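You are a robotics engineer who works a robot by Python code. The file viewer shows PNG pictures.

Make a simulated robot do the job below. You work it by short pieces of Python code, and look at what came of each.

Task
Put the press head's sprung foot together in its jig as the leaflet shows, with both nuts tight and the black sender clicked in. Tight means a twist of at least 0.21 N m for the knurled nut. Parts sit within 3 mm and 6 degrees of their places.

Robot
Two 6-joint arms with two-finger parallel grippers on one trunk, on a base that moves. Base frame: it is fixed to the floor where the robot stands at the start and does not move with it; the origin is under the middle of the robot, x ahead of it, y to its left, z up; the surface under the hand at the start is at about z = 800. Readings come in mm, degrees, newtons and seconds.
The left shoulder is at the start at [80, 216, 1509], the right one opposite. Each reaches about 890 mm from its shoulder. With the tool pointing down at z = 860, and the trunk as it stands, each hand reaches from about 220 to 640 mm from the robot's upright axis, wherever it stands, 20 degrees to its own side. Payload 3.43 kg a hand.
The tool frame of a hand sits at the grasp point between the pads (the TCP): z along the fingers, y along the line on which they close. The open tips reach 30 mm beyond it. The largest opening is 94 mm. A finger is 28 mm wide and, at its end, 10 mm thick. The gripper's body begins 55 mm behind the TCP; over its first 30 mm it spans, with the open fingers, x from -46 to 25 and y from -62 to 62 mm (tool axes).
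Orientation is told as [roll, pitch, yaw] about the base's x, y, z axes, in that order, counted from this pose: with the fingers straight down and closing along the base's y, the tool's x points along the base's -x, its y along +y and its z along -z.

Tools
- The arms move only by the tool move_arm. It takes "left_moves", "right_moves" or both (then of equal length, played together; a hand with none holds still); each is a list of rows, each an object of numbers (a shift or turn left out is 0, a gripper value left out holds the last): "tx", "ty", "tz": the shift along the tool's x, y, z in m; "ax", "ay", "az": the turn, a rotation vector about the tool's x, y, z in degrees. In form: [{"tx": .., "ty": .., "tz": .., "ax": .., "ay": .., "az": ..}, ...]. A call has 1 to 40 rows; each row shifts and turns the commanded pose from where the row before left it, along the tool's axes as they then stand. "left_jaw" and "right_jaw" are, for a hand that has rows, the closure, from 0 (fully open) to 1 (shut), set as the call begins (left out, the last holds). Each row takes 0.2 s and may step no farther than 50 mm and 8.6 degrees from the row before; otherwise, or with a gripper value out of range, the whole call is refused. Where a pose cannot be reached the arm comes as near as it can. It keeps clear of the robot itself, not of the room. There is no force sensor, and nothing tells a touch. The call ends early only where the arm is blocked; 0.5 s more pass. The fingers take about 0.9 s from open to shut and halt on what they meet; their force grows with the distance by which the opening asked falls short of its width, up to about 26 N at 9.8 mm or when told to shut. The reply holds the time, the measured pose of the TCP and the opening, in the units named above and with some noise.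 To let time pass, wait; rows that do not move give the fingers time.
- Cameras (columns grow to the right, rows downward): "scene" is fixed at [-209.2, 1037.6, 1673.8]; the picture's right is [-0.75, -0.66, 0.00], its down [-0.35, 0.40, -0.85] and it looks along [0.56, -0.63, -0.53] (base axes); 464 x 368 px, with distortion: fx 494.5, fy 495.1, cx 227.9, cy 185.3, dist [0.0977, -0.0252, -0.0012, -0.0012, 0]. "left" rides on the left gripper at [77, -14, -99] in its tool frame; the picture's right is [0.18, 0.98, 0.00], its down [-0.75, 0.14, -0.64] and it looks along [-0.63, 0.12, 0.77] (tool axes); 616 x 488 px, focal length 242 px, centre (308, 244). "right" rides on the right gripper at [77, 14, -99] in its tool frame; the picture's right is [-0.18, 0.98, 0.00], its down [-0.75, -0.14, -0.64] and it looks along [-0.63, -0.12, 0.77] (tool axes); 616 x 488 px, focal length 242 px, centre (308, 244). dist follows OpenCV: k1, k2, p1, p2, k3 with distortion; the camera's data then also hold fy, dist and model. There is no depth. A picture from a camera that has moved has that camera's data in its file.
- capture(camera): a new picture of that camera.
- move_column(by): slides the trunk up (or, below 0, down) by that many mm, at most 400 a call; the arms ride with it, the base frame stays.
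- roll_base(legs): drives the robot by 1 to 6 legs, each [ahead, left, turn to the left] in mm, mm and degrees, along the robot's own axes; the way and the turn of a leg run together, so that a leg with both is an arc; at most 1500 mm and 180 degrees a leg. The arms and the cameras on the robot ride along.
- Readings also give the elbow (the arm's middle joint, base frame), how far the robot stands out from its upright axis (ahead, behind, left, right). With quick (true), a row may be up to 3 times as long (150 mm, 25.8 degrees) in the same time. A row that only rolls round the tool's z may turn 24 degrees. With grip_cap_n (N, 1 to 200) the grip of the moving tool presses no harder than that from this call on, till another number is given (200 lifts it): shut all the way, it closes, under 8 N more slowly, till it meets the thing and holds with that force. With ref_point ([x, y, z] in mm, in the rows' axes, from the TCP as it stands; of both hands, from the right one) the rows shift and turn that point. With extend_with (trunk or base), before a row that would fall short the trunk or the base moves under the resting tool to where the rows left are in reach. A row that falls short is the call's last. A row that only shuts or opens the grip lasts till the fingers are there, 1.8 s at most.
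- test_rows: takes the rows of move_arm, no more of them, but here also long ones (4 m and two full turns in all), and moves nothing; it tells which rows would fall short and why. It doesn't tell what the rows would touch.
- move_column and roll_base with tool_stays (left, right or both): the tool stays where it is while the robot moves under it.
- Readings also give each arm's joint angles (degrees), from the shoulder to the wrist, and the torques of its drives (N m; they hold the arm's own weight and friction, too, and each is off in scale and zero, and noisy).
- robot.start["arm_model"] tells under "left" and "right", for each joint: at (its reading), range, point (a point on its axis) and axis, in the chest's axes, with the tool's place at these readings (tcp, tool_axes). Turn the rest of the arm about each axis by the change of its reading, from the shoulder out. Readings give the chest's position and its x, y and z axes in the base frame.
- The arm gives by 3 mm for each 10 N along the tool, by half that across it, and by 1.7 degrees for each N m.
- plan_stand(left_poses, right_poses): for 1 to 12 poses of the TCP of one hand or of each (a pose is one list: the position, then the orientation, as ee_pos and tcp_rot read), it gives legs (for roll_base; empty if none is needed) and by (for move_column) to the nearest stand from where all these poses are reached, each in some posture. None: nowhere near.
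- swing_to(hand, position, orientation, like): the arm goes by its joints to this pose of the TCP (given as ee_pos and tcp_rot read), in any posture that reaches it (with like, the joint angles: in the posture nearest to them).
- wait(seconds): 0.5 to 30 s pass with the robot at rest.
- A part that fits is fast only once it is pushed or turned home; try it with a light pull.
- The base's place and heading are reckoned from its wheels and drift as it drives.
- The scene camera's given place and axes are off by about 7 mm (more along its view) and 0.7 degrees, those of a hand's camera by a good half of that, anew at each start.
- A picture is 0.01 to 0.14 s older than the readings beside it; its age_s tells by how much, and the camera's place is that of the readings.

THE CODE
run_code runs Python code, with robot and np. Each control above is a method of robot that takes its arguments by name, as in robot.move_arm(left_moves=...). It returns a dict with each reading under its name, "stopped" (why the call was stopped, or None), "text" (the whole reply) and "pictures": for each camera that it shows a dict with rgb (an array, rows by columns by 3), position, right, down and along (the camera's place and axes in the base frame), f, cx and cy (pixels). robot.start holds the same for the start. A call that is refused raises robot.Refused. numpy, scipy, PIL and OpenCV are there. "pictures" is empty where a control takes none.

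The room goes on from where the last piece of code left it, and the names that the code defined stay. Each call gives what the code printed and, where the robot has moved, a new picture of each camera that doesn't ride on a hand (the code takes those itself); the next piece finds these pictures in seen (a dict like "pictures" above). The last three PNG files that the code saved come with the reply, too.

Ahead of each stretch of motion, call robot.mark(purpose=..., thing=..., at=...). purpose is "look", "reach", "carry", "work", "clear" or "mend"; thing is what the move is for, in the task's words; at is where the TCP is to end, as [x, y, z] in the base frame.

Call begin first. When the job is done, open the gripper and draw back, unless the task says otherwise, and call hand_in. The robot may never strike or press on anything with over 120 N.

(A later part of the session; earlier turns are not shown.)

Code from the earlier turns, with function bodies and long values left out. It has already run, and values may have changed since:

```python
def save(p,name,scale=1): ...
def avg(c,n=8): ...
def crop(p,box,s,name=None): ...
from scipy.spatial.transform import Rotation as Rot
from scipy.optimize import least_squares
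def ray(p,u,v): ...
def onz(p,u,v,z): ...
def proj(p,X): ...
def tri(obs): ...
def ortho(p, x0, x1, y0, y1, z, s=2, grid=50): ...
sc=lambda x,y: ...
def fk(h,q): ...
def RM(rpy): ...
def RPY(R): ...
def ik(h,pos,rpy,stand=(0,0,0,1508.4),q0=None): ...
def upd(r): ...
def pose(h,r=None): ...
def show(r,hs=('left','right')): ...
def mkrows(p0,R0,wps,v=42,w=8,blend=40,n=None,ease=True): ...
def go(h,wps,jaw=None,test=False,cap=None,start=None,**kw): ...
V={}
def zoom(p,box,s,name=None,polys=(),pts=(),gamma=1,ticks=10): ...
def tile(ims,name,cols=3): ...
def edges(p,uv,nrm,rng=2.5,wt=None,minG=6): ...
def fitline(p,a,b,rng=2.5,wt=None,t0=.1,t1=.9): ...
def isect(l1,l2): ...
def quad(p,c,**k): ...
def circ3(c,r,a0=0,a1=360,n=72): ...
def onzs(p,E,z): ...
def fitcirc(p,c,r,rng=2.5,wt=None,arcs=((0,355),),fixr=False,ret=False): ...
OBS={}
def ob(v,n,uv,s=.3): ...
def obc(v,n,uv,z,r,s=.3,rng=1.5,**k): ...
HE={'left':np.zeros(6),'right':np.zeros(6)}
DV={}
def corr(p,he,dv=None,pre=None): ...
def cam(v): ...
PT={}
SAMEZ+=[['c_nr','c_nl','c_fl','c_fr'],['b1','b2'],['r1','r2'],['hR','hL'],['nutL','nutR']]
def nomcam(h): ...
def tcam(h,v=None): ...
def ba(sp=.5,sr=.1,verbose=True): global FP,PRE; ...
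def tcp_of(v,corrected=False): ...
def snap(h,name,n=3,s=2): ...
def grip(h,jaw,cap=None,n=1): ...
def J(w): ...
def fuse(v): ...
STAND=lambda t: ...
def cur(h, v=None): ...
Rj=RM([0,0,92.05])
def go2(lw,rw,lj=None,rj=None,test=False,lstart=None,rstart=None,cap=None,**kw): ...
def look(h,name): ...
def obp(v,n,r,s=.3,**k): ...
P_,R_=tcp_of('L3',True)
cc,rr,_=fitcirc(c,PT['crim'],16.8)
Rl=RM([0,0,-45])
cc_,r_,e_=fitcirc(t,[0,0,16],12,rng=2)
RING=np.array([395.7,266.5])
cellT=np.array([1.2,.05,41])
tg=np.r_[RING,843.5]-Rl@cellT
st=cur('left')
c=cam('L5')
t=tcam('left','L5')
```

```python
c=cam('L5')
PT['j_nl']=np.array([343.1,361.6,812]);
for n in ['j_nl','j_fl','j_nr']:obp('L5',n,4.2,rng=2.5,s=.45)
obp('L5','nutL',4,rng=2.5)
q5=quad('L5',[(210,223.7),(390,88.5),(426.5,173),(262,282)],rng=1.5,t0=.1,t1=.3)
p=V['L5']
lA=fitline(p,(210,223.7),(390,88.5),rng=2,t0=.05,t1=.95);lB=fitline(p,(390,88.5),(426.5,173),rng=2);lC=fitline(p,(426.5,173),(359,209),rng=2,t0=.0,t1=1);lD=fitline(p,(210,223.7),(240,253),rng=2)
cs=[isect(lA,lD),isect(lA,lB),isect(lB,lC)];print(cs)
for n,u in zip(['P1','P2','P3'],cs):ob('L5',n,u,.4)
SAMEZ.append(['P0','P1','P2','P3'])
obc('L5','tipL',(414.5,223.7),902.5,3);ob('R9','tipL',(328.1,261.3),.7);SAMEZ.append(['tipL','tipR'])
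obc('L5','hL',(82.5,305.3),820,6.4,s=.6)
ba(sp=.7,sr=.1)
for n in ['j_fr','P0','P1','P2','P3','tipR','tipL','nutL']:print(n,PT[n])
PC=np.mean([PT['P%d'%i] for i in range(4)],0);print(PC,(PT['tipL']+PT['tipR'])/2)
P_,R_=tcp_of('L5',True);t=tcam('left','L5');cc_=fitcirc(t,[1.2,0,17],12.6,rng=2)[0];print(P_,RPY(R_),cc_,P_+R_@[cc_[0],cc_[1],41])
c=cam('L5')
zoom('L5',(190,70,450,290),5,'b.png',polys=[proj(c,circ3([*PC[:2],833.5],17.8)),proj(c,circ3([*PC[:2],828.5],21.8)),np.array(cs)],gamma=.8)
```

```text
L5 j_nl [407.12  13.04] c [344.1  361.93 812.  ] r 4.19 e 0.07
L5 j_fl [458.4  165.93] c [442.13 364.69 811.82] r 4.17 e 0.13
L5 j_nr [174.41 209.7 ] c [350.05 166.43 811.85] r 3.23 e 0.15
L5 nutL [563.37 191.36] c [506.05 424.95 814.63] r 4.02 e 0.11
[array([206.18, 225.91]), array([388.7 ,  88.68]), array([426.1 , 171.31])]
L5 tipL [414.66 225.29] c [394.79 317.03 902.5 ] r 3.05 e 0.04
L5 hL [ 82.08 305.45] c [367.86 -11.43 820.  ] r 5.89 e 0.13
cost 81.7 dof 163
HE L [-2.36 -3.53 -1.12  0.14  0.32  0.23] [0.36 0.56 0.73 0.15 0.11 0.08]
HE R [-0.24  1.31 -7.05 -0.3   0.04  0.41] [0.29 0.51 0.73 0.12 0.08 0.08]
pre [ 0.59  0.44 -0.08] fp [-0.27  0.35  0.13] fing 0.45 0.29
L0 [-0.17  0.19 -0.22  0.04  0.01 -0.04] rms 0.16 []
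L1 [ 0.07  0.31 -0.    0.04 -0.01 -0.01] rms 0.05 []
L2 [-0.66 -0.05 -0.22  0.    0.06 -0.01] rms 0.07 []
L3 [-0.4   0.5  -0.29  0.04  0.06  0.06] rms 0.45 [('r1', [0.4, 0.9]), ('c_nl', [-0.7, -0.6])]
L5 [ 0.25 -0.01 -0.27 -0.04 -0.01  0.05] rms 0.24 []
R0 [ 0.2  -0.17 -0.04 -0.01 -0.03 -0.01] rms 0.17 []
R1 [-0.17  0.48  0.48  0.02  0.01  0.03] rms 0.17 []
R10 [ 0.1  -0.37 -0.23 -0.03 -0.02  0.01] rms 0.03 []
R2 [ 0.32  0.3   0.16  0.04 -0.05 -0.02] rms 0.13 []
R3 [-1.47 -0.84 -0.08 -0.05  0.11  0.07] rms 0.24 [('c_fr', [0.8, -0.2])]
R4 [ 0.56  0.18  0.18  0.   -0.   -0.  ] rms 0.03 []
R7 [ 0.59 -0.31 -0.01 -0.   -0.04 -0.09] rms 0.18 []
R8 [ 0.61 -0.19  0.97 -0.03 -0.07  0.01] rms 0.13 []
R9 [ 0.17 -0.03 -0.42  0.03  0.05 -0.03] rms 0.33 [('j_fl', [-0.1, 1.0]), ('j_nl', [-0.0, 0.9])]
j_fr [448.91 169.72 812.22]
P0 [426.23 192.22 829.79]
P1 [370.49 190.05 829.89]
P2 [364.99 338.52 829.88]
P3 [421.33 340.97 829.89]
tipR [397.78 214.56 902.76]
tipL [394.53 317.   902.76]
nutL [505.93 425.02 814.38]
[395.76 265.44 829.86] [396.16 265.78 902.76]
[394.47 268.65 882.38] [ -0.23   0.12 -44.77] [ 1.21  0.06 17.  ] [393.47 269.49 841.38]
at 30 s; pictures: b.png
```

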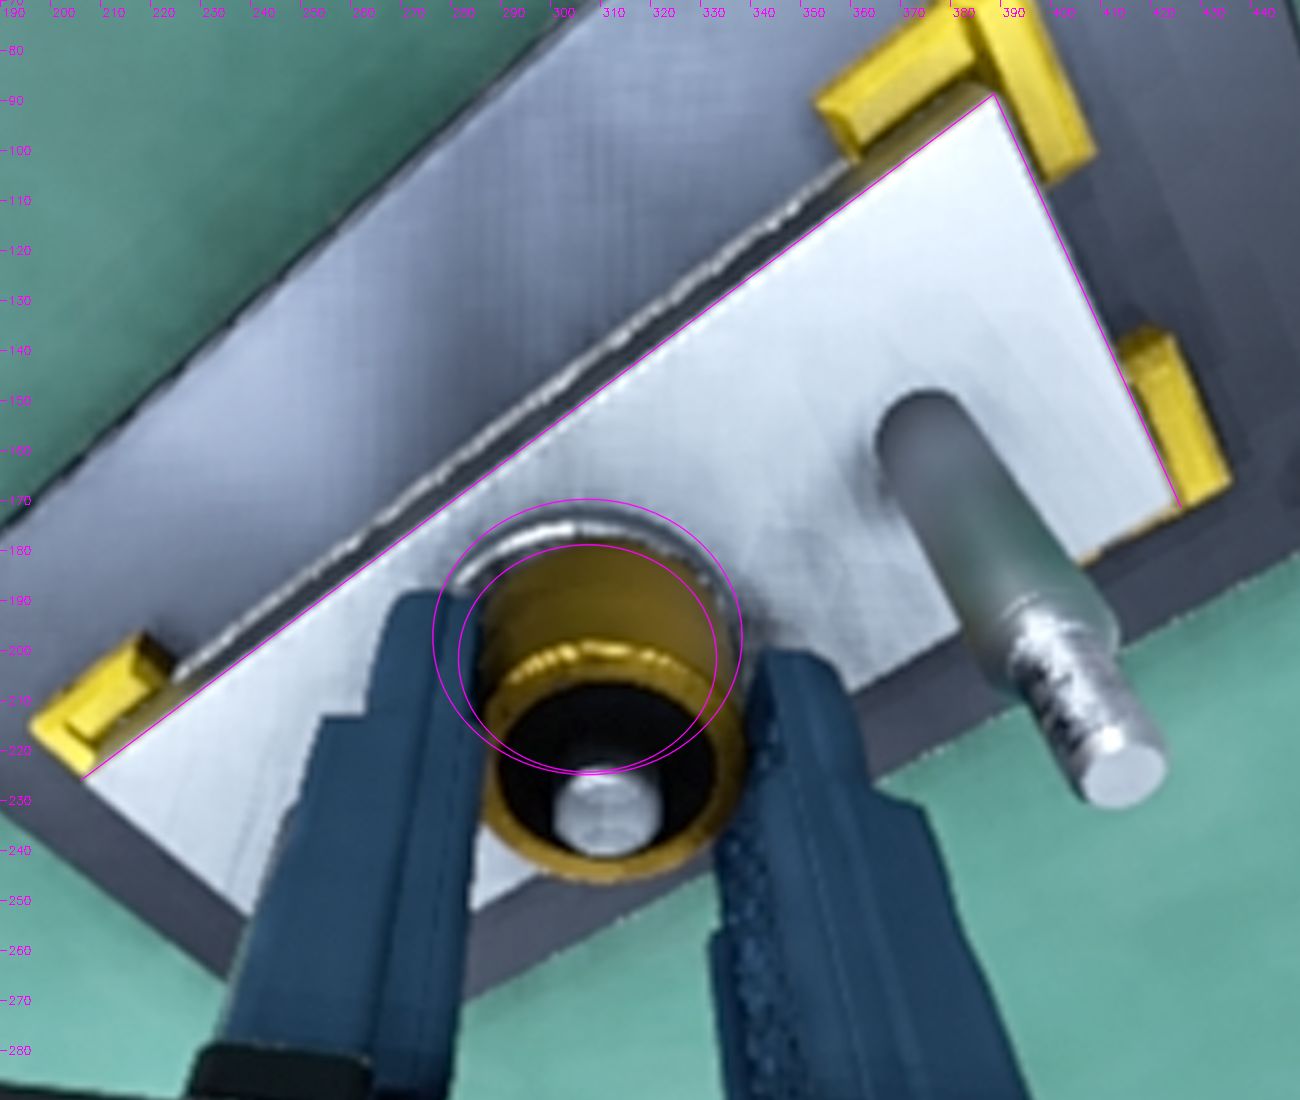

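```python
def nudge(h,d,st=None,n=2,jaw=None,rot=None,cap=None):
    P0_,R0_=st or cur(h); d=np.array(d,float); t=R0_.T@d/1000/n
    row=dict(tx=float(t[0]),ty=float(t[1]),tz=float(t[2]))
    if rot is not None:
        a=Rot.from_matrix(R0_.T@rot).as_rotvec(degrees=True)/n; row.update(ax=float(a[0]),ay=float(a[1]),az=float(a[2]))
    a={h+'_moves':[row]*n}
    if jaw is not None:a[h+'_jaw']=jaw
    if cap is not None:a['grip_cap_n']=cap
    r=upd(robot.move_arm(**a));show(r,(h,));return r
def pnp(v,names,extra=None):
    # pose of this view alone against the known points
    X=np.array([PT[n] for n in names]);uv=np.array([OBS[(v,n)][0] for n in names]);s=np.array([OBS[(v,n)][1] for n in names])[:,None]
    f=lambda d:np.r_[((proj(corr(V[v],HE[V[v]['hand']],d),X)-uv)/s).ravel(),d/[.7,.7,.7,.1,.1,.1]]
    r=least_squares(f,np.zeros(6),loss='soft_l1',f_scale=2);DV[v]=r.x;print('pnp',r.x,(r.fun[:-6].reshape(-1,2)*s).round(1).tolist())
    return tcp_of(v,True)
def platecorners(v,ref):
    # track plate edges seen in a near-by view
    pass
RING=np.array([395.9,265.6])
robot.mark(purpose='carry',thing='gold load cell',at=[396.9,264.8,870])
nudge('left',[2.4,-3.9,-3],st=(P_,R_))
look('left','L6')
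def plateobs(v,segs):
    c=cam(v);L={}
    for (a,b),(t0,t1) in segs.items():
        u=proj(c,[PT[a],PT[b]]);L[(a,b)]=fitline(c,u[0],u[1],rng=2.5,t0=t0,t1=t1)
    out=[]
    for n in ['P0','P1','P2','P3']:
        ls=[l for k,l in L.items() if n in k]
        if len(ls)==2: ob(v,n,isect(*ls),.4);out.append(n)
    return out
SEG={('P1','P2'):(.05,.95),('P2','P3'):(.1,.9),('P3','P0'):(.05,.3),('P1','P0'):(.05,.45)}
def locL(v):
    ns=plateobs(v,SEG)
    for n,r_ in [('j_fl',4.2),('nutL',4),('tipL',3)]:obp(v,n,r_,rng=2.5,s=.4);ns.append(n)
    return pnp(v,ns)
P_,R_=locL('L6');print(P_,RPY(R_),P_+R_@cellT)
c=cam('L6');zoom('L6',(250,150,370,260),8,'b.png',polys=[proj(c,circ3([*RING,834.5],17.8))],gamma=.8)
```

```text
t 30.5 stopped None base [55.2, 48.9, 14.7] chest [57.9, 51.1, 1478.7]
  left [397.2, 263.6, 878.6] [-0.2, 0.2, -44.9] w 32.7 q [-17.6, -6.0, 0.0, 97.2, 0.0, -91.3, -41.9] tq [-0.25, 5.17, 0.27, 5.74, 0.0, -0.04, 0.06]
L6 campose [397.84 262.99 880.18] [ -0.1    0.14 -44.84]
L6 j_fl [467.67 160.83] c [442.93 364.5  812.13] r 4.09 e 0.18
L6 nutL [574.58 187.61] c [507.3  424.62 814.38] r 3.98 e 0.11
L6 tipL [429.3  220.16] c [395.88 316.73 902.76] r 3.03 e 0.03
pnp [-0.92  0.24 -0.42 -0.02 -0.02  0.13] [[3.2, 2.4], [-0.1, -0.1], [0.0, -0.3], [-0.0, -0.8], [-0.4, 0.5], [0.2, 0.1], [-0.2, -0.1]]
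[396.75 263.65 879.02] [ -0.15   0.14 -44.74] [395.79 264.52 838.02]
at 30 s; pictures: scene, b.png
```

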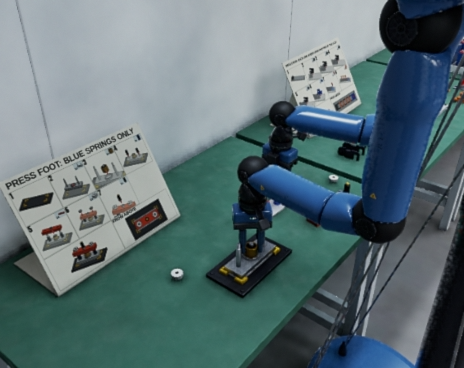

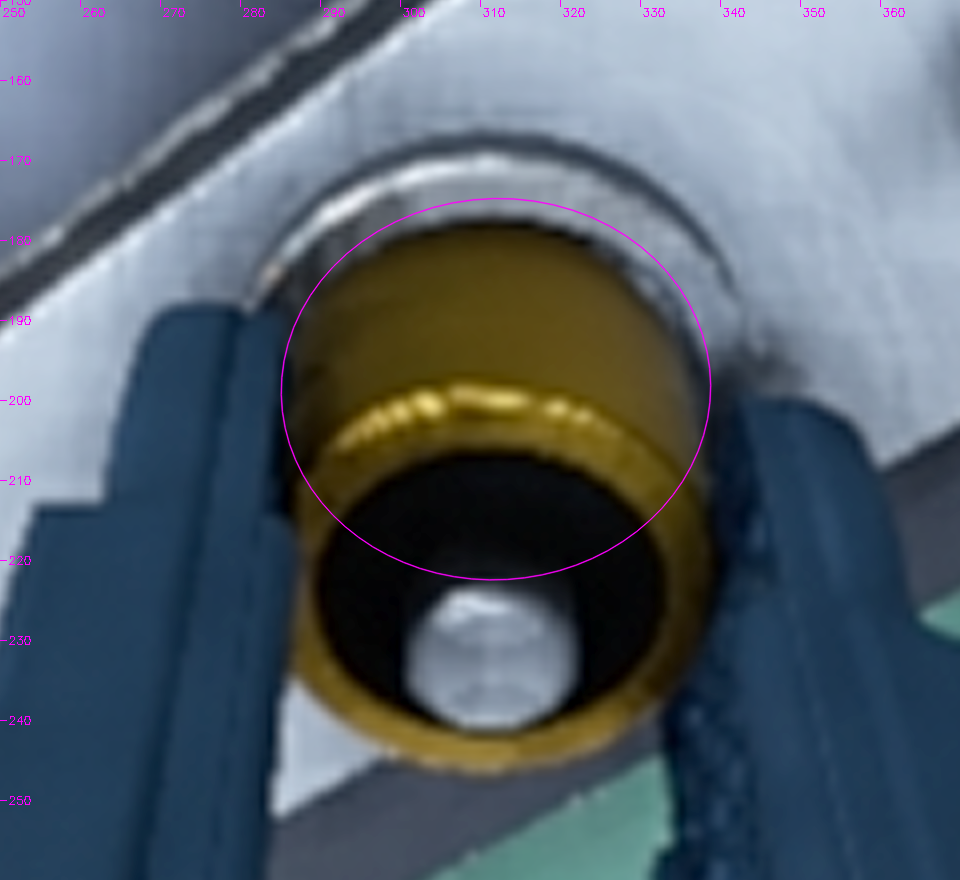

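```python
def rowsw(R,ds): 
    return [dict(zip(('tx','ty','tz'),map(float,R.T@np.array(d,float)/1000))) for d in ds]
def steps(h,ds,R=None,jaw=None,cap=None):
    R=pose(h)[1] if R is None else R
    a={h+'_moves':rowsw(R,ds)}
    if jaw is not None:a[h+'_jaw']=jaw
    if cap is not None:a['grip_cap_n']=cap
    r=upd(robot.move_arm(**a));show(r,(h,));return r
steps('left',[[.1,.9,-1],[0,0,-3],[0,0,-3],[0,0,-2.5]],R=Rl)
look('left','L7');SEG[('P1','P0')]=(.05,.3)
P_,R_=locL('L7');t=tcam('left','L7');print(P_,RPY(R_),P_+R_@cellT,fitcirc(t,[1.2,0,17],12.6,rng=2))
c=cam('L7');zoom('L7',(250,150,370,260),8,'b.png',gamma=.8)
```

```text
t 31.6 stopped None base [55.1, 48.9, 14.7] chest [56.2, 50.2, 1479.4]
  left [397.5, 262.3, 873.2] [0.0, 0.1, -44.8] w 32.7 q [-17.4, -5.7, 0.0, 95.8, 0.0, -90.2, -42.1] tq [-0.44, 3.69, 0.6, 3.82, -0.2, 0.44, 0.14]
L7 campose [398.48 263.15 874.09] [  0.07   0.1  -44.75]
L7 j_fl [470.6  162.59] c [442.04 363.58 812.13] r 3.98 e 0.15
L7 nutL [579.93 189.89] c [506.39 423.83 814.38] r 3.98 e 0.14
L7 tipL [433.41 227.29] c [394.9  315.72 902.76] r 3.00 e 0.04
pnp [-0.47  1.29  0.18 -0.07 -0.02  0.03] [[1.3, 0.7], [-0.3, -0.0], [0.0, -0.6], [0.3, 0.1], [-0.4, 0.4], [-0.1, -0.0], [-0.0, -0.2]]
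[397.58 263.93 873.9 ] [ -0.     0.03 -44.74] [396.74 264.82 832.9 ] (array([ 1.21,  0.06, 17.  ]), np.float64(12.744592820677319), 0.0669909487114353)
at 32 s; pictures: scene, b.png
```

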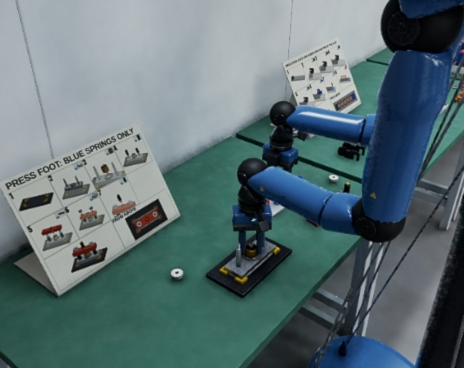

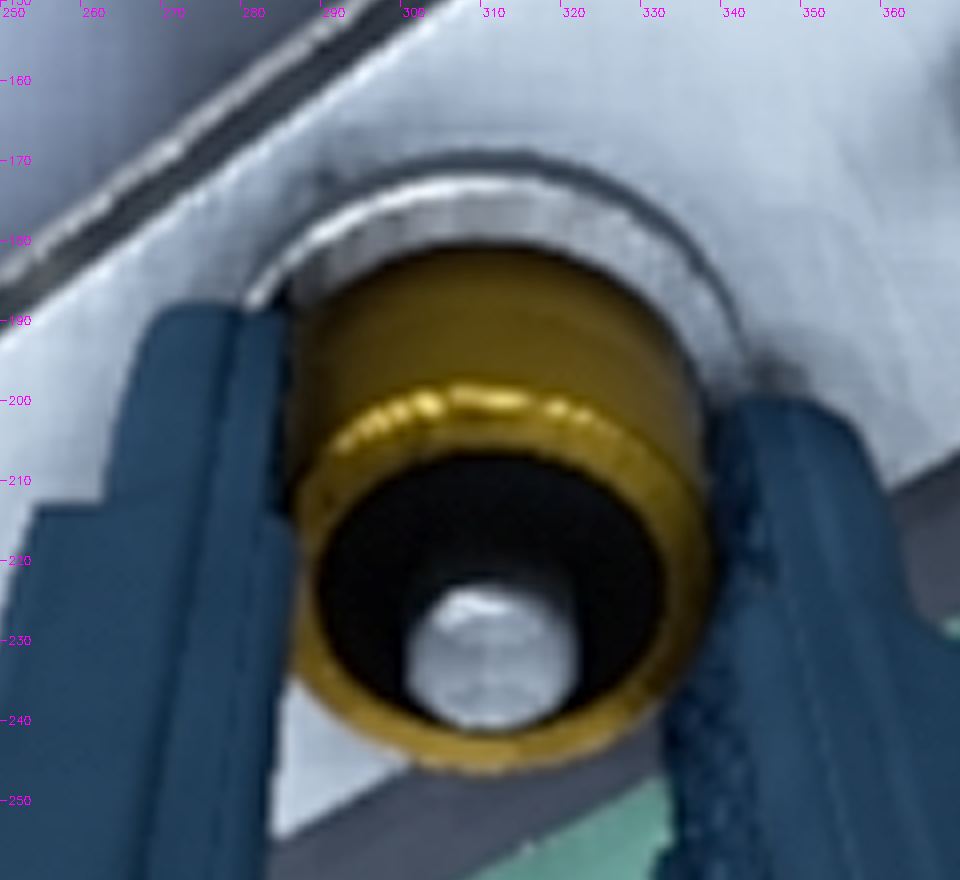

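```python
robot.mark(purpose='clear',thing='gold load cell',at=[400,275,955])
st=cur('left')
rows=rowsw(Rl,[[0,0,2],[0,0,2],[0,0,0]])+mkrows(st[0],Rl,[(st[0]+[0,0,60],Rl),([400,272,955],Rl)],v=35)
r=upd(robot.move_arm(left_moves=rows,left_jaw=J(50)));show(r,('left',))
look('left','L8');save(V['L8'],'a.png',2)
SEG2={('P1','P2'):(.05,.95),('P2','P3'):(.1,.9),('P3','P0'):(.05,.3),('P1','P0'):(.05,.6)}
ns=plateobs('L8',SEG2)
for n,r_ in [('j_fl',4.2),('j_nl',4.2),('j_nr',4.2),('nutL',4),('tipL',3)]:obp('L8',n,r_,rng=2.5,s=.4);ns.append(n)
P_,R_=pnp('L8',ns);c=cam('L8')
for z in(854,856,858):print(fitcirc(c,[*RING,z],12.6,rng=2.5))
zoom('L8',(230,110,400,260),6,'b.png',gamma=.8)
```

```text
t 33.3 stopped None base [55.2, 48.9, 14.7] chest [57.4, 50.7, 1479.8]
  left [398.2, 272.8, 954.5] [0.0, 0.0, -44.8] w 49.8 q [-15.8, -5.6, 0.0, 110.3, 0.0, -104.7, -43.7] tq [-0.67, 4.68, -0.12, 5.7, -0.12, -0.11, 0.17]
L8 campose [399.92 272.81 955.53] [  0.05  -0.09 -44.82]
L8 j_fl [414.99 133.81] c [441.98 364.59 812.13] r 3.54 e 0.12
L8 j_nl [367.7   19.94] c [344.85 361.78 812.14] r 4.17 e 0.13
L8 j_nr [197.16 172.04] c [351.24 165.98 812.15] r 3.19 e 0.09
L8 nutL [497.8  155.28] c [506.99 425.26 814.38] r 4.03 e 0.13
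L8 tipL [365.08 156.28] c [395.13 316.75 902.76] r 3.13 e 0.06
pnp [-0.34  0.16 -0.37  0.01  0.04 -0.07] [[-0.3, -1.1], [0.3, 0.0], [-0.0, -0.2], [0.5, 0.7], [0.1, 0.6], [-0.6, -0.0], [-0.2, -0.2], [-0.1, -0.2], [0.2, -0.1]]
(array([397.48, 263.89, 854.  ]), np.float64(12.783439617667888), 0.05712884853583944)
(array([396.8 , 264.43, 856.  ]), np.float64(12.654505738180369), 0.05659874135089282)
(array([396.11, 264.97, 858.  ]), np.float64(12.525571750818765), 0.05607110150480743)
at 33 s; pictures: scene, a.png, b.png
```

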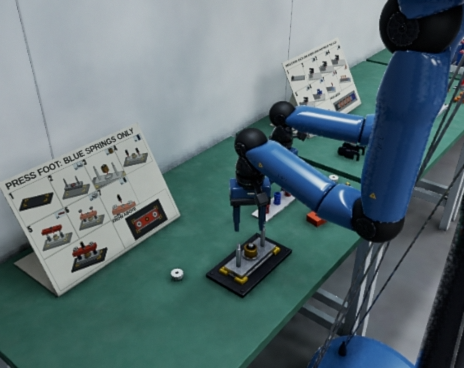

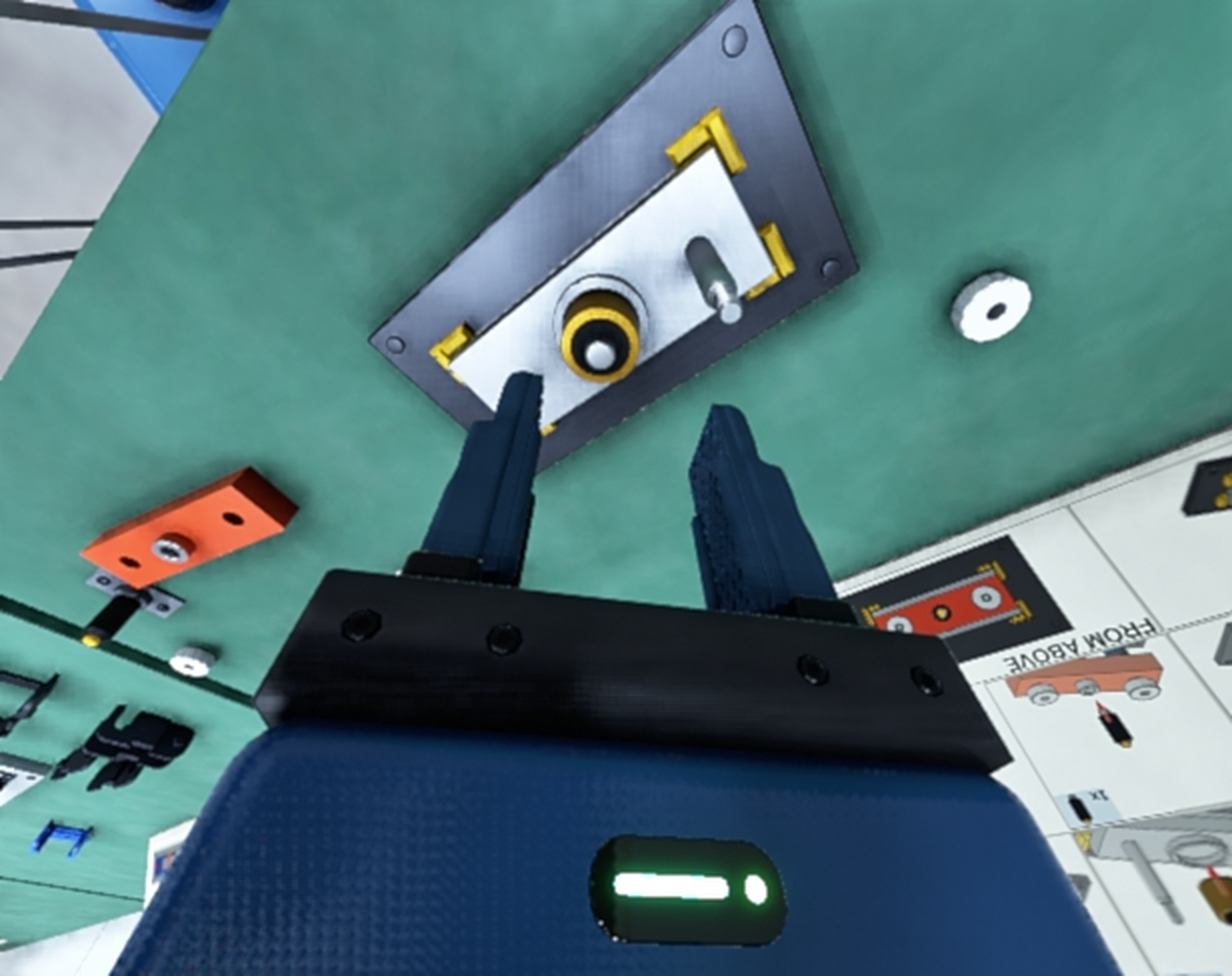

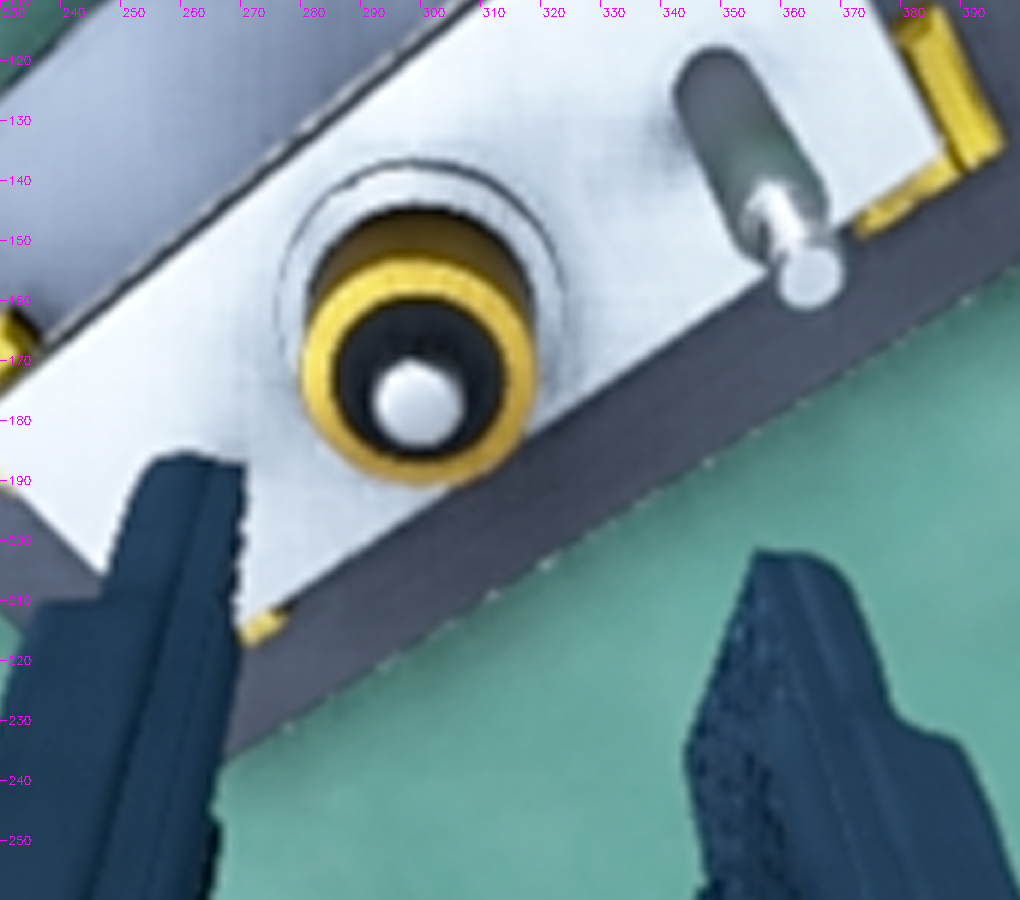

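```python
look('right','R11')
for n in ['r2','b1','r1']:obp('R11',n,6.9,rng=2)
obp('R11','hL',6.4,rng=2)
sr=pnp('R11',['r2','b1','r1','hL']);print(sr[0],RPY(sr[1]),PT['b1'])
tg=np.r_[PT['b1'][:2],PT['b1'][2]+8]
lr=mkrows(*cur('left'),[([470,390,950],[0,0,40]),([506,425,905],[0,0,70]),([506,425,880],[0,0,70])],blend=25)
rr_=mkrows(*sr,[(tg+[0,0,25],Rj),(tg,Rj)],v=20)
rr_=[{}]*(len(lr)-len(rr_))+rr_
print(len(lr),robot.test_rows(left_moves=lr,right_moves=rr_)['text'])
robot.mark(purpose='reach',thing='blue spring',at=tg.tolist())
r=upd(robot.move_arm(left_moves=lr,right_moves=rr_,left_jaw=J(50)));show(r)
grip('right',1.0)
look('right','R12');t=tcam('right','R12')
for z in (7,8,9):print(fitcirc(t,[0,0,z],7,rng=3))
zoom('R12',(240,150,380,280),7,'a.png')
look('left','L9');save(V['L9'],'b.png',2)
```

```text
R11 campose [506.12   1.02 902.01] [-0.08 -0.21 92.  ]
R11 r2 [287.67  88.2 ] c [508.   -60.57 841.61] r 7.11 e 0.11
R11 b1 [307.42 183.02] c [505.82  -0.52 841.76] r 7.04 e 0.17
R11 r1 [320.01 243.85] c [503.74  59.24 841.6 ] r 6.87 e 0.10
R11 hL [493.06 126.4 ] c [369.2  -12.71 819.87] r 6.60 e 0.08
pnp [ 0.2   0.01 -0.07  0.   -0.03  0.02] [[0.0, 0.0], [-0.1, -0.0], [0.1, 0.1], [-0.0, -0.1]]
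[506.02   1.18 900.88] [-0.11 -0.16 92.07] [506.13  -0.57 841.76]
17 every row is in reach
t 37.2 stopped None base [55.2, 48.9, 14.7] chest [57.4, 50.7, 1479.9]
  left [506.6, 425.3, 878.4] [0.3, 0.2, 70.0] w 49.8 q [4.4, 16.1, 0.0, 70.3, 0.0, -86.7, 50.9] tq [-0.69, 8.41, 0.25, 6.04, -0.03, 0.02, 0.05]
  right [506.3, -0.3, 848.7] [-0.1, -0.1, 92.1] w 39.9 q [-8.9, -0.9, 0.0, 86.3, 0.2, -85.2, -68.6] tq [-0.09, 8.15, -0.2, 7.6, -0.06, 0.01, 0.01]
t 38.1 stopped None base [55.2, 48.9, 14.7] chest [57.3, 50.6, 1479.8]
  right [506.3, -0.3, 848.3] [-0.1, -0.1, 92.1] w 21.7 q [-8.9, -0.9, 0.0, 86.2, 0.2, -85.2, -68.6] tq [0.0, 9.31, 0.03, 7.16, -0.04, 0.0, 0.04]
R12 campose [505.49  -0.3  846.99] [-0.14 -0.26 91.94]
(array([ 0.02, -0.51,  7.  ]), np.float64(6.676054969743598), 0.19528406455360559)
(array([-0.7 , -0.64,  8.  ]), np.float64(6.736580077821791), 0.19201108924531907)
(array([-1.32, -0.02,  9.  ]), np.float64(6.600368692676682), 0.21133968667120806)
L9 campose [506.8  425.49 881.11] [ 0.13  0.09 69.99]
at 38 s; pictures: scene, a.png, b.png
```

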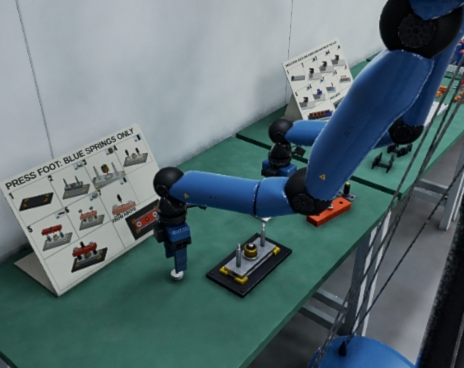

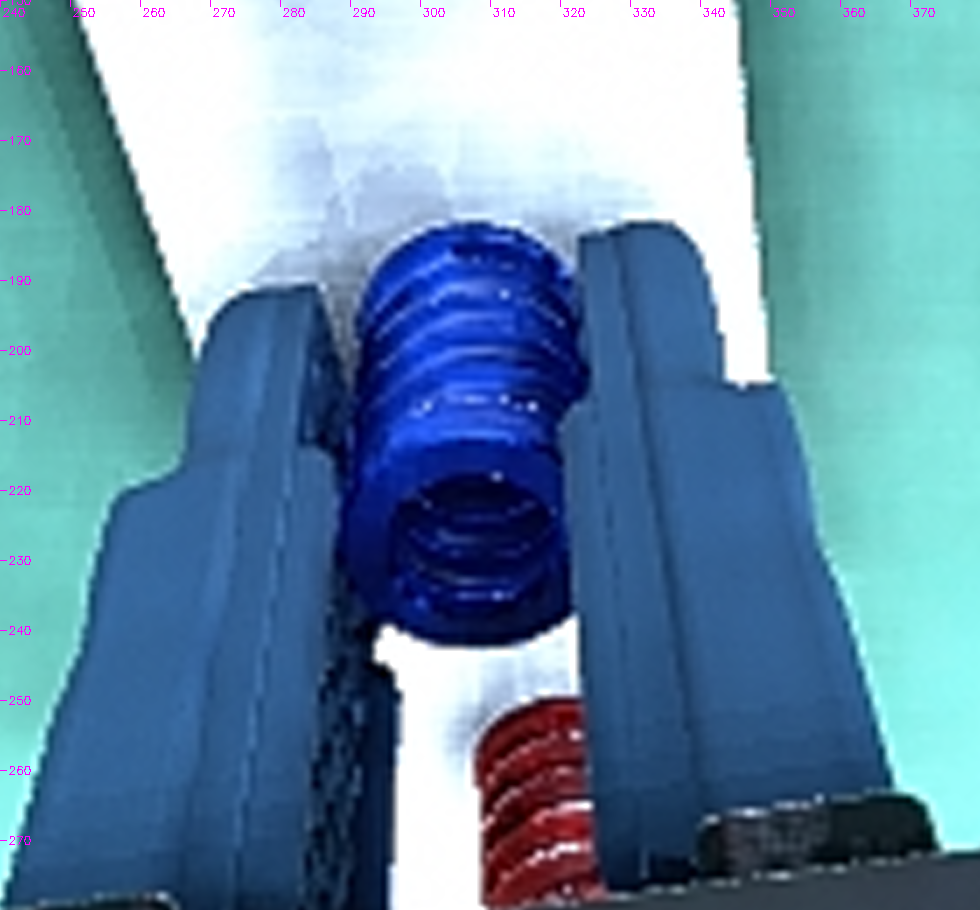

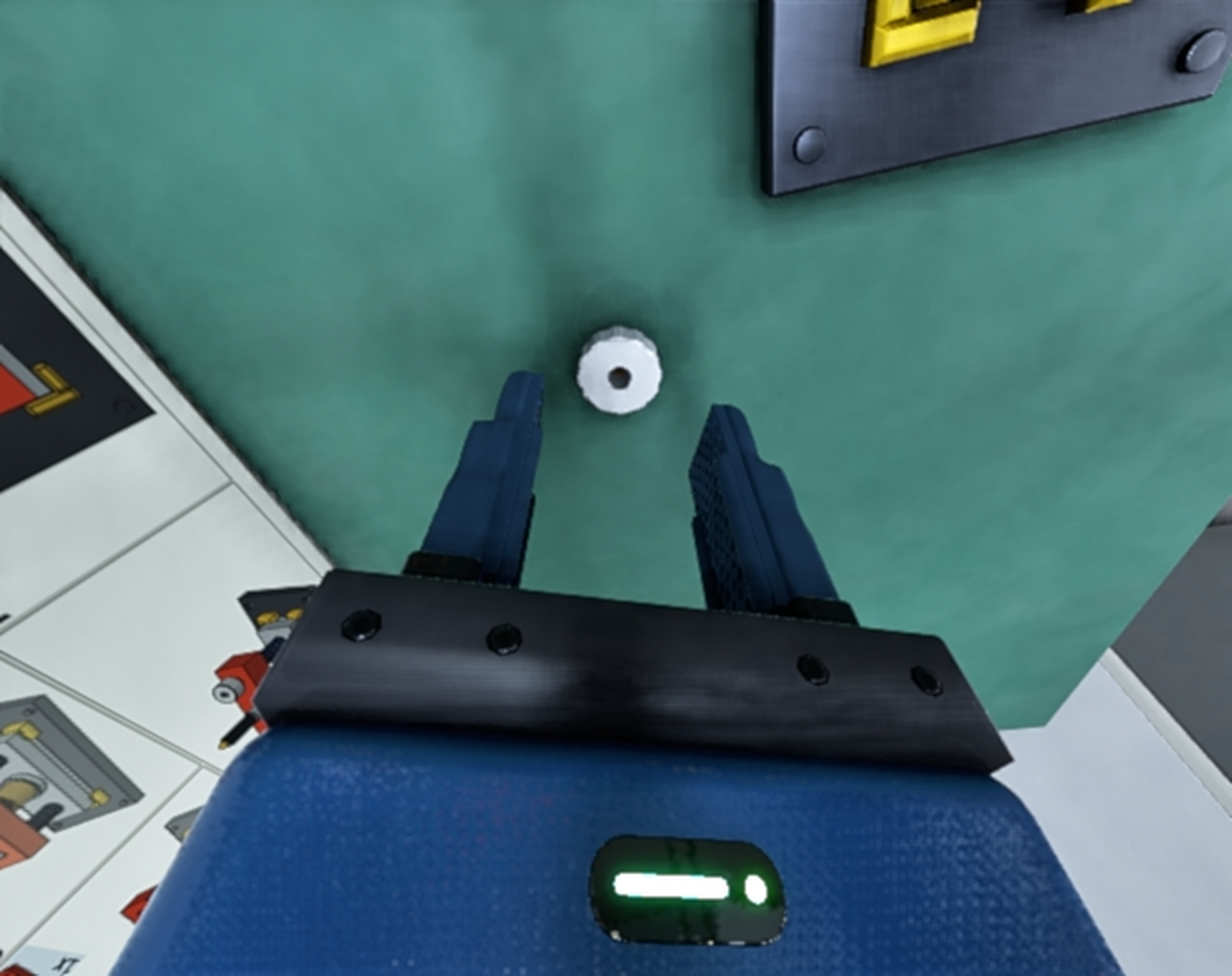

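```python
obp('L9','nutL',4,rng=2.5);obp('L9','j_fl',4.2,rng=2.5,s=.4);obp('L9','j_nl',4.2,rng=2.5,s=.4)
for k in [('L6','P1'),('L7','P1'),('L8','P0'),('L8','j_nr'),('L5','j_nr')]:OBS.pop(k,None)
for k in list(OBS):
    if k[0]=='R11':del OBS[k]
ba(sp=.7,sr=.1)
for n in ['j_fr','P0','P1','P2','P3','tipR','tipL','nutL','c_fl','b1','hL']:print(n,PT[n])
P_,R_=tcp_of('L9',True);c=cam('L9');print(P_,RPY(R_));print(fitcirc(c,PT['nutL'],16,rng=2))
N=PT['nutL']
tile([zoom(v,(int(u[0])-35,int(u[1])-30,int(u[0])+35,int(u[1])+30),8,polys=[proj(cam(v),circ3(N-[0,0,dz],16)) for dz in(0,9)]+[proj(cam(v),circ3(N-[0,0,14],10))],gamma=.8) for v in['L5','L9'] for u in [proj(cam(v),N)[0]]]+[zoom('L5',(50,355,90,390),14)],'a.png',2)
t=tcam('right','R12');print(fitcirc(t,[0,0,44.5],11,rng=2.5,arcs=((-60,60),),fixr=True),fitcirc(t,[0,0,6.5],11,rng=2.5,arcs=((130,215),),fixr=True))
```

```text
L9 nutL [309.38 188.71] c [506.67 425.7  814.38] r 4.32 e 0.13
L9 j_fl [405.13  73.11] c [442.19 365.99 812.13] r 4.15 e 0.11
L9 j_nl [602.35  25.53] c [343.82 362.36 812.14] r 4.16 e 0.16
cost 143.3 dof 205
HE L [-2.13 -4.02 -1.73 -0.04  0.27  0.14] [0.31 0.52 0.66 0.13 0.1  0.07]
HE R [-0.23  1.27 -7.56 -0.34  0.03  0.43] [0.28 0.51 0.69 0.12 0.08 0.08]
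pre [ 0.46  0.71 -0.11] fp [-0.21  0.49  0.15] fing 0.57 0.28
L0 [-0.34  0.31  0.06  0.05  0.04 -0.08] rms 0.16 []
L1 [-0.13  0.33 -0.04  0.05  0.02 -0.05] rms 0.10 []
L2 [-0.56 -0.01 -0.2   0.    0.05 -0.01] rms 0.06 []
L3 [-0.36  0.28 -0.08  0.05  0.06  0.05] rms 0.50 [('c_fl', [0.2, -0.8]), ('P0', [-1.1, 0.0])]
L5 [ 0.81 -0.24 -0.16 -0.   -0.02  0.03] rms 0.22 []
L6 [-0.19  0.02 -0.44  0.   -0.04  0.16] rms 0.83 [('P0', [2.1, 1.7]), ('P3', [-0.2, -0.8])]
L7 [ 0.24  1.    0.17 -0.01 -0.02  0.03] rms 0.15 []
L8 [ 0.02  0.22 -0.13 -0.01  0.01 -0.02] rms 0.30 []
L9 [-0.41 -0.51 -0.32 -0.02 -0.02  0.01] rms 0.30 []
R0 [ 0.37 -0.27 -0.08 -0.04 -0.04  0.01] rms 0.17 []
R1 [-0.1   0.3   0.4  -0.01  0.01  0.03] rms 0.18 []
R10 [ 0.05 -0.31 -0.16 -0.02 -0.01  0.02] rms 0.02 []
R2 [ 0.31  0.21  0.2   0.03 -0.03 -0.02] rms 0.14 []
R3 [-1.55 -0.87  0.03 -0.05  0.12  0.07] rms 0.25 [('c_fr', [0.8, -0.2])]
R4 [ 0.45  0.21  0.33  0.01 -0.   -0.  ] rms 0.05 []
R7 [ 0.58 -0.34 -0.   -0.01 -0.04 -0.08] rms 0.18 []
R8 [ 0.65 -0.18  0.79 -0.04 -0.07 -0.  ] rms 0.15 []
R9 [ 0.18 -0.15 -0.38  0.04  0.05 -0.06] rms 0.39 [('j_fl', [-0.1, 1.3]), ('j_nl', [-0.3, 1.0])]
j_fr [448.81 169.44 812.65]
P0 [425.89 191.83 830.2 ]
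P1 [370.62 189.77 830.38]
P2 [365.44 338.42 830.35]
P3 [421.55 340.88 830.37]
tipR [397.72 214.14 903.12]
tipL [394.79 317.21 903.14]
nutL [506.2  424.94 814.76]
c_fl [530.5   94.7  804.69]
b1 [506.01  -0.78 842.33]
hL [369.62 -13.05 820.66]
[506.22 424.75 879.52] [ 0.14  0.15 69.9 ]
(array([506.19, 424.3 , 814.76]), np.float64(15.2163436068954), 0.1785697896528191)
(array([-0.91, -0.45, 44.5 ]), 11, 0.05416234846303336) (array([-0.26, -0.22,  6.5 ]), 11, 0.0830435070461597)
at 38 s; pictures: a.png
```

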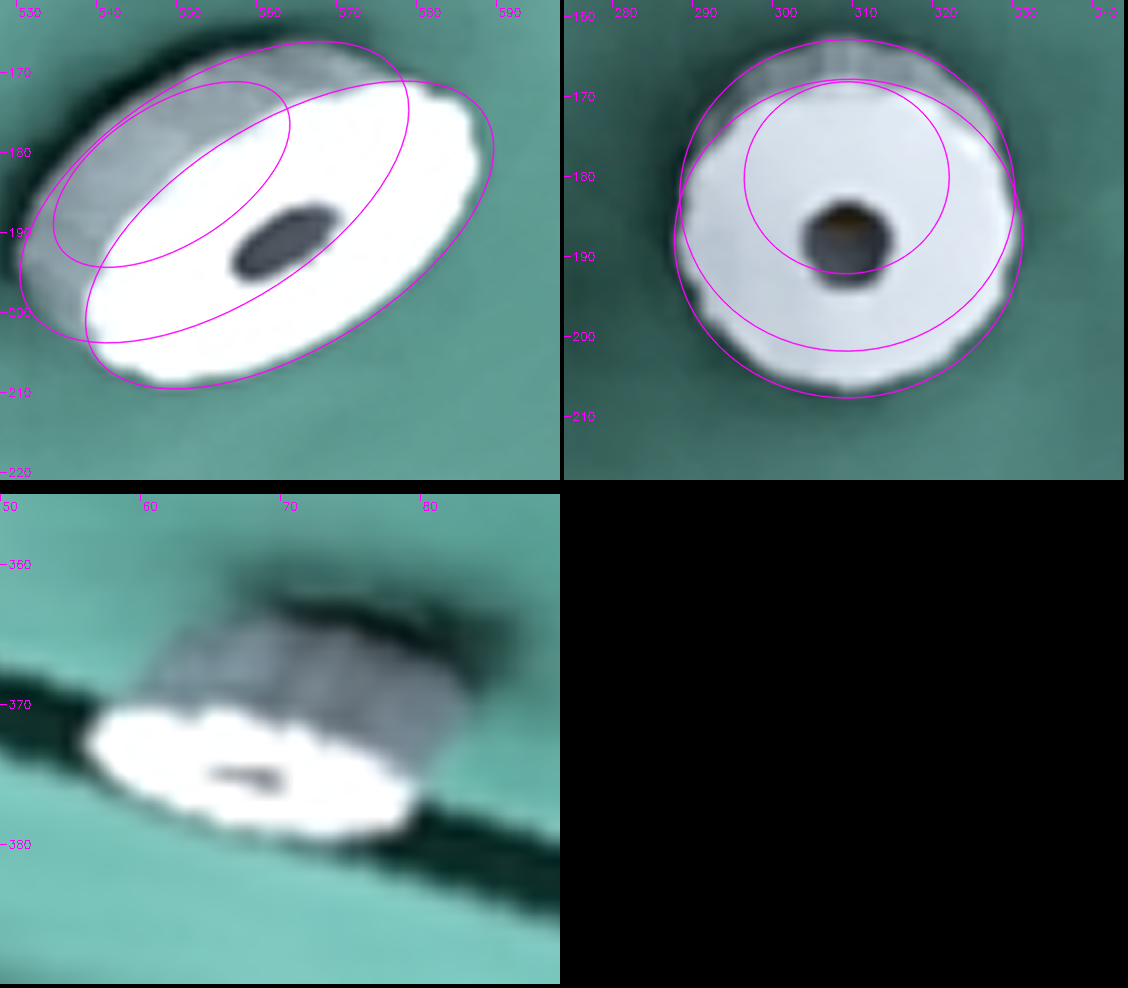

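```python
OBS.pop(('L6','P0'),None)
Rn=RM([0,0,70]);tg=np.r_[N[:2],N[2]+20.5]
robot.mark(purpose='reach',thing='left knurled nut',at=tg.tolist())
go('left',[(tg+[0,0,20],Rn),(tg,Rn)],start=(P_,R_),v=16)
look('left','L10');obp('L10','nutL',4.2,rng=2.5);obp('L10','j_fl',4.2,rng=2.5,s=.4)
t=tcam('left','L10')
for z in (19,20,21,22):print(z,fitcirc(t,[0,0,z],4.2,rng=3),fitcirc(t,[0,0,z],15.2,rng=2))
P_,R_=pnp('L10',['nutL','j_fl']);print(P_,(N-P_)@R_)
zoom('L10',(240,150,380,280),7,'a.png')
```

```text
t 39.3 stopped None base [55.2, 48.9, 14.7] chest [57.3, 50.6, 1479.9]
  left [505.7, 426.1, 834.5] [0.0, -0.3, 69.7] w 49.8 q [4.4, 18.1, 0.0, 59.2, -0.2, -77.1, 51.0] tq [-0.74, 9.23, 0.36, 5.49, -0.11, 0.03, 0.09]
L10 campose [504.36 426.33 836.74] [-0.03 -0.18 69.95]
L10 nutL [310.47 222.24] c [504.99 425.88 814.76] r 4.45 e 0.13
L10 j_fl [438.68  80.17] c [441.15 365.54 812.54] r 4.39 e 0.07
19 (array([ 1.68, -0.34, 19.  ]), np.float64(4.372210596479038), 0.12027863294687702) (array([ 2.35, -0.14, 19.  ]), np.float64(15.02945877382049), 0.18132382120256008)
20 (array([ 1. , -0.2, 20. ]), np.float64(4.40984426445415), 0.1210191361045867) (array([ 1.66, -0.  , 20.  ]), np.float64(15.147992362217016), 0.1599597136417792)
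21 (array([ 0.32, -0.05, 21.  ]), np.float64(4.4474810429118365), 0.12175729644295474) (array([ 0.99,  0.14, 21.  ]), np.float64(15.277119479115443), 0.16196211566948726)
22 (array([-0.36,  0.09, 22.  ]), np.float64(4.485119604152296), 0.12252035211071366) (array([ 0.32,  0.29, 22.  ]), np.float64(15.405931549893504), 0.16314287680936346)
pnp [ 0.95 -0.78  0.07 -0.04 -0.02 -0.06] [[-0.2, -0.1], [0.2, 0.1]]
[506.09 425.35 835.64] [ 0.43 -0.22 20.88]
at 39 s; pictures: scene, a.png
```

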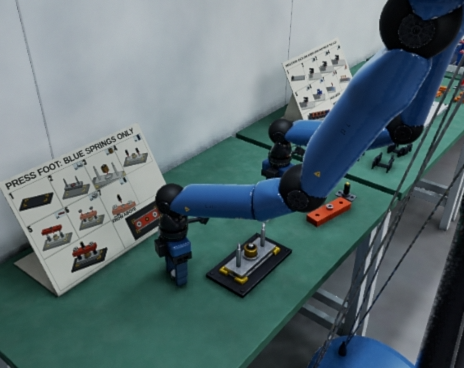

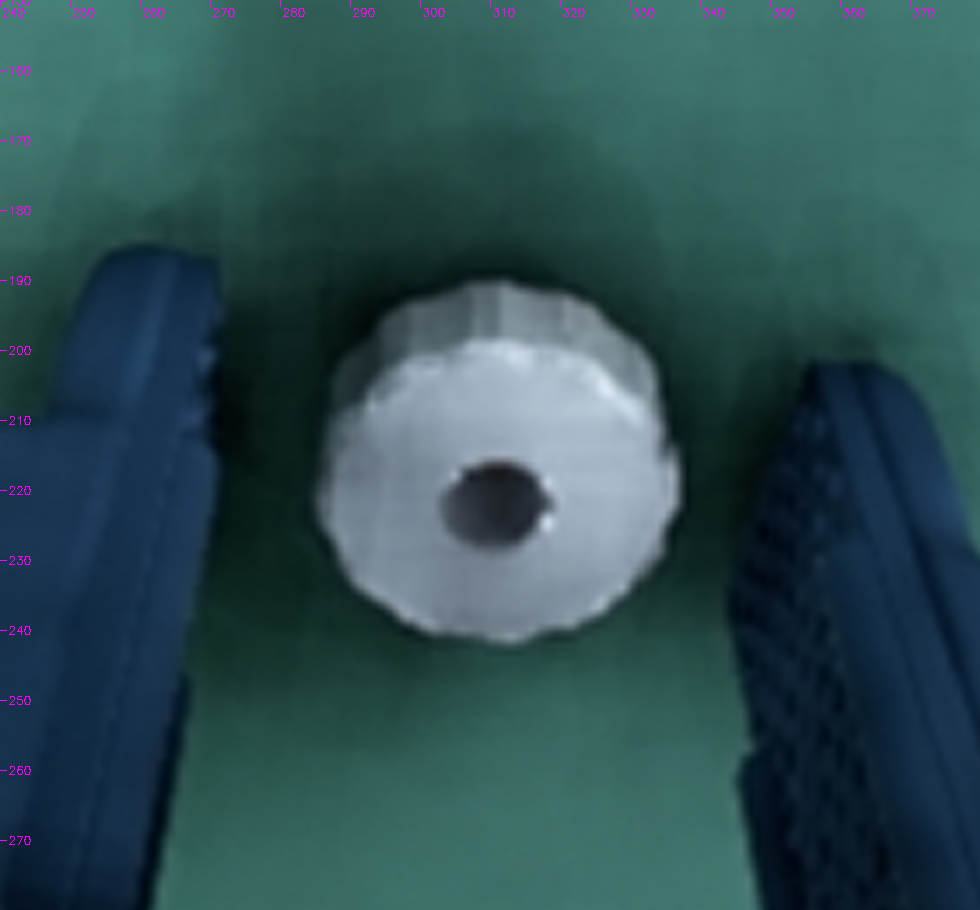

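```python
grip('left',1.0)
look('left','L11');t=tcam('left','L11');print('nut in hand',fitcirc(t,[0,0,20.9],4.4,rng=3))
sprT=np.array([-.5,-.3,44.5])
tg=np.r_[PT['tipL'][:2],PT['tipL'][2]+8]-Rj@sprT
sl=cur('left');sr=cur('right')
lw=[(sl[0]+[0,0,40],Rn),([465,510,940],[0,0,130]),([455,515,950],[0,0,165])]
rw=[(sr[0]+[0,0,85],Rj),([tg[0]+8,tg[1]-25,985],Rj),(tg+[0,0,15],Rj),(tg,Rj)]
go2(lw,rw,test=True,v=36,blend=35)
robot.mark(purpose='carry',thing='blue spring',at=tg.tolist())
go2(lw,rw,lstart=(sl[0],Rn),rstart=(sr[0],Rj),v=36,blend=35)
look('right','R13');save(V['R13'],'a.png',2);print(tg)
```

```text
t 40.3 stopped None base [55.2, 48.9, 14.7] chest [57.3, 50.5, 1479.9]
  left [505.8, 425.7, 834.8] [0.0, -0.4, 69.7] w 28.8 q [4.3, 18.0, 0.0, 59.3, -0.2, -77.2, 51.0] tq [-0.11, 8.38, 0.64, 5.33, -0.09, -0.04, 0.1]
L11 campose [504.47 425.86 836.97] [-0.03 -0.2  69.95]
nut in hand (array([-0.37, -0.16, 20.9 ]), np.float64(4.546637702045676), 0.1279746142948932)
15 every row is in reach
t 43.8 stopped None base [55.2, 48.9, 14.7] chest [57.4, 50.4, 1479.9]
  left [457.6, 514.0, 949.3] [-0.1, 0.0, 165.0] w 28.8 q [17.4, 14.1, 0.0, 85.8, -0.1, -99.9, 133.0] tq [-0.68, 8.37, 0.82, 5.76, -0.06, -0.09, 0.14]
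  right [393.8, 317.6, 955.3] [0.1, -0.1, 92.0] w 21.7 q [-51.2, 23.9, 0.0, 72.5, 0.2, -96.5, -26.3] tq [0.28, 16.47, -0.62, 7.63, 0.0, -0.05, 0.04]
R13 campose [395.01 318.07 955.57] [ 0.21 -0.02 92.01]
[394.51 316.7  955.64]
at 44 s; pictures: scene, a.png
```

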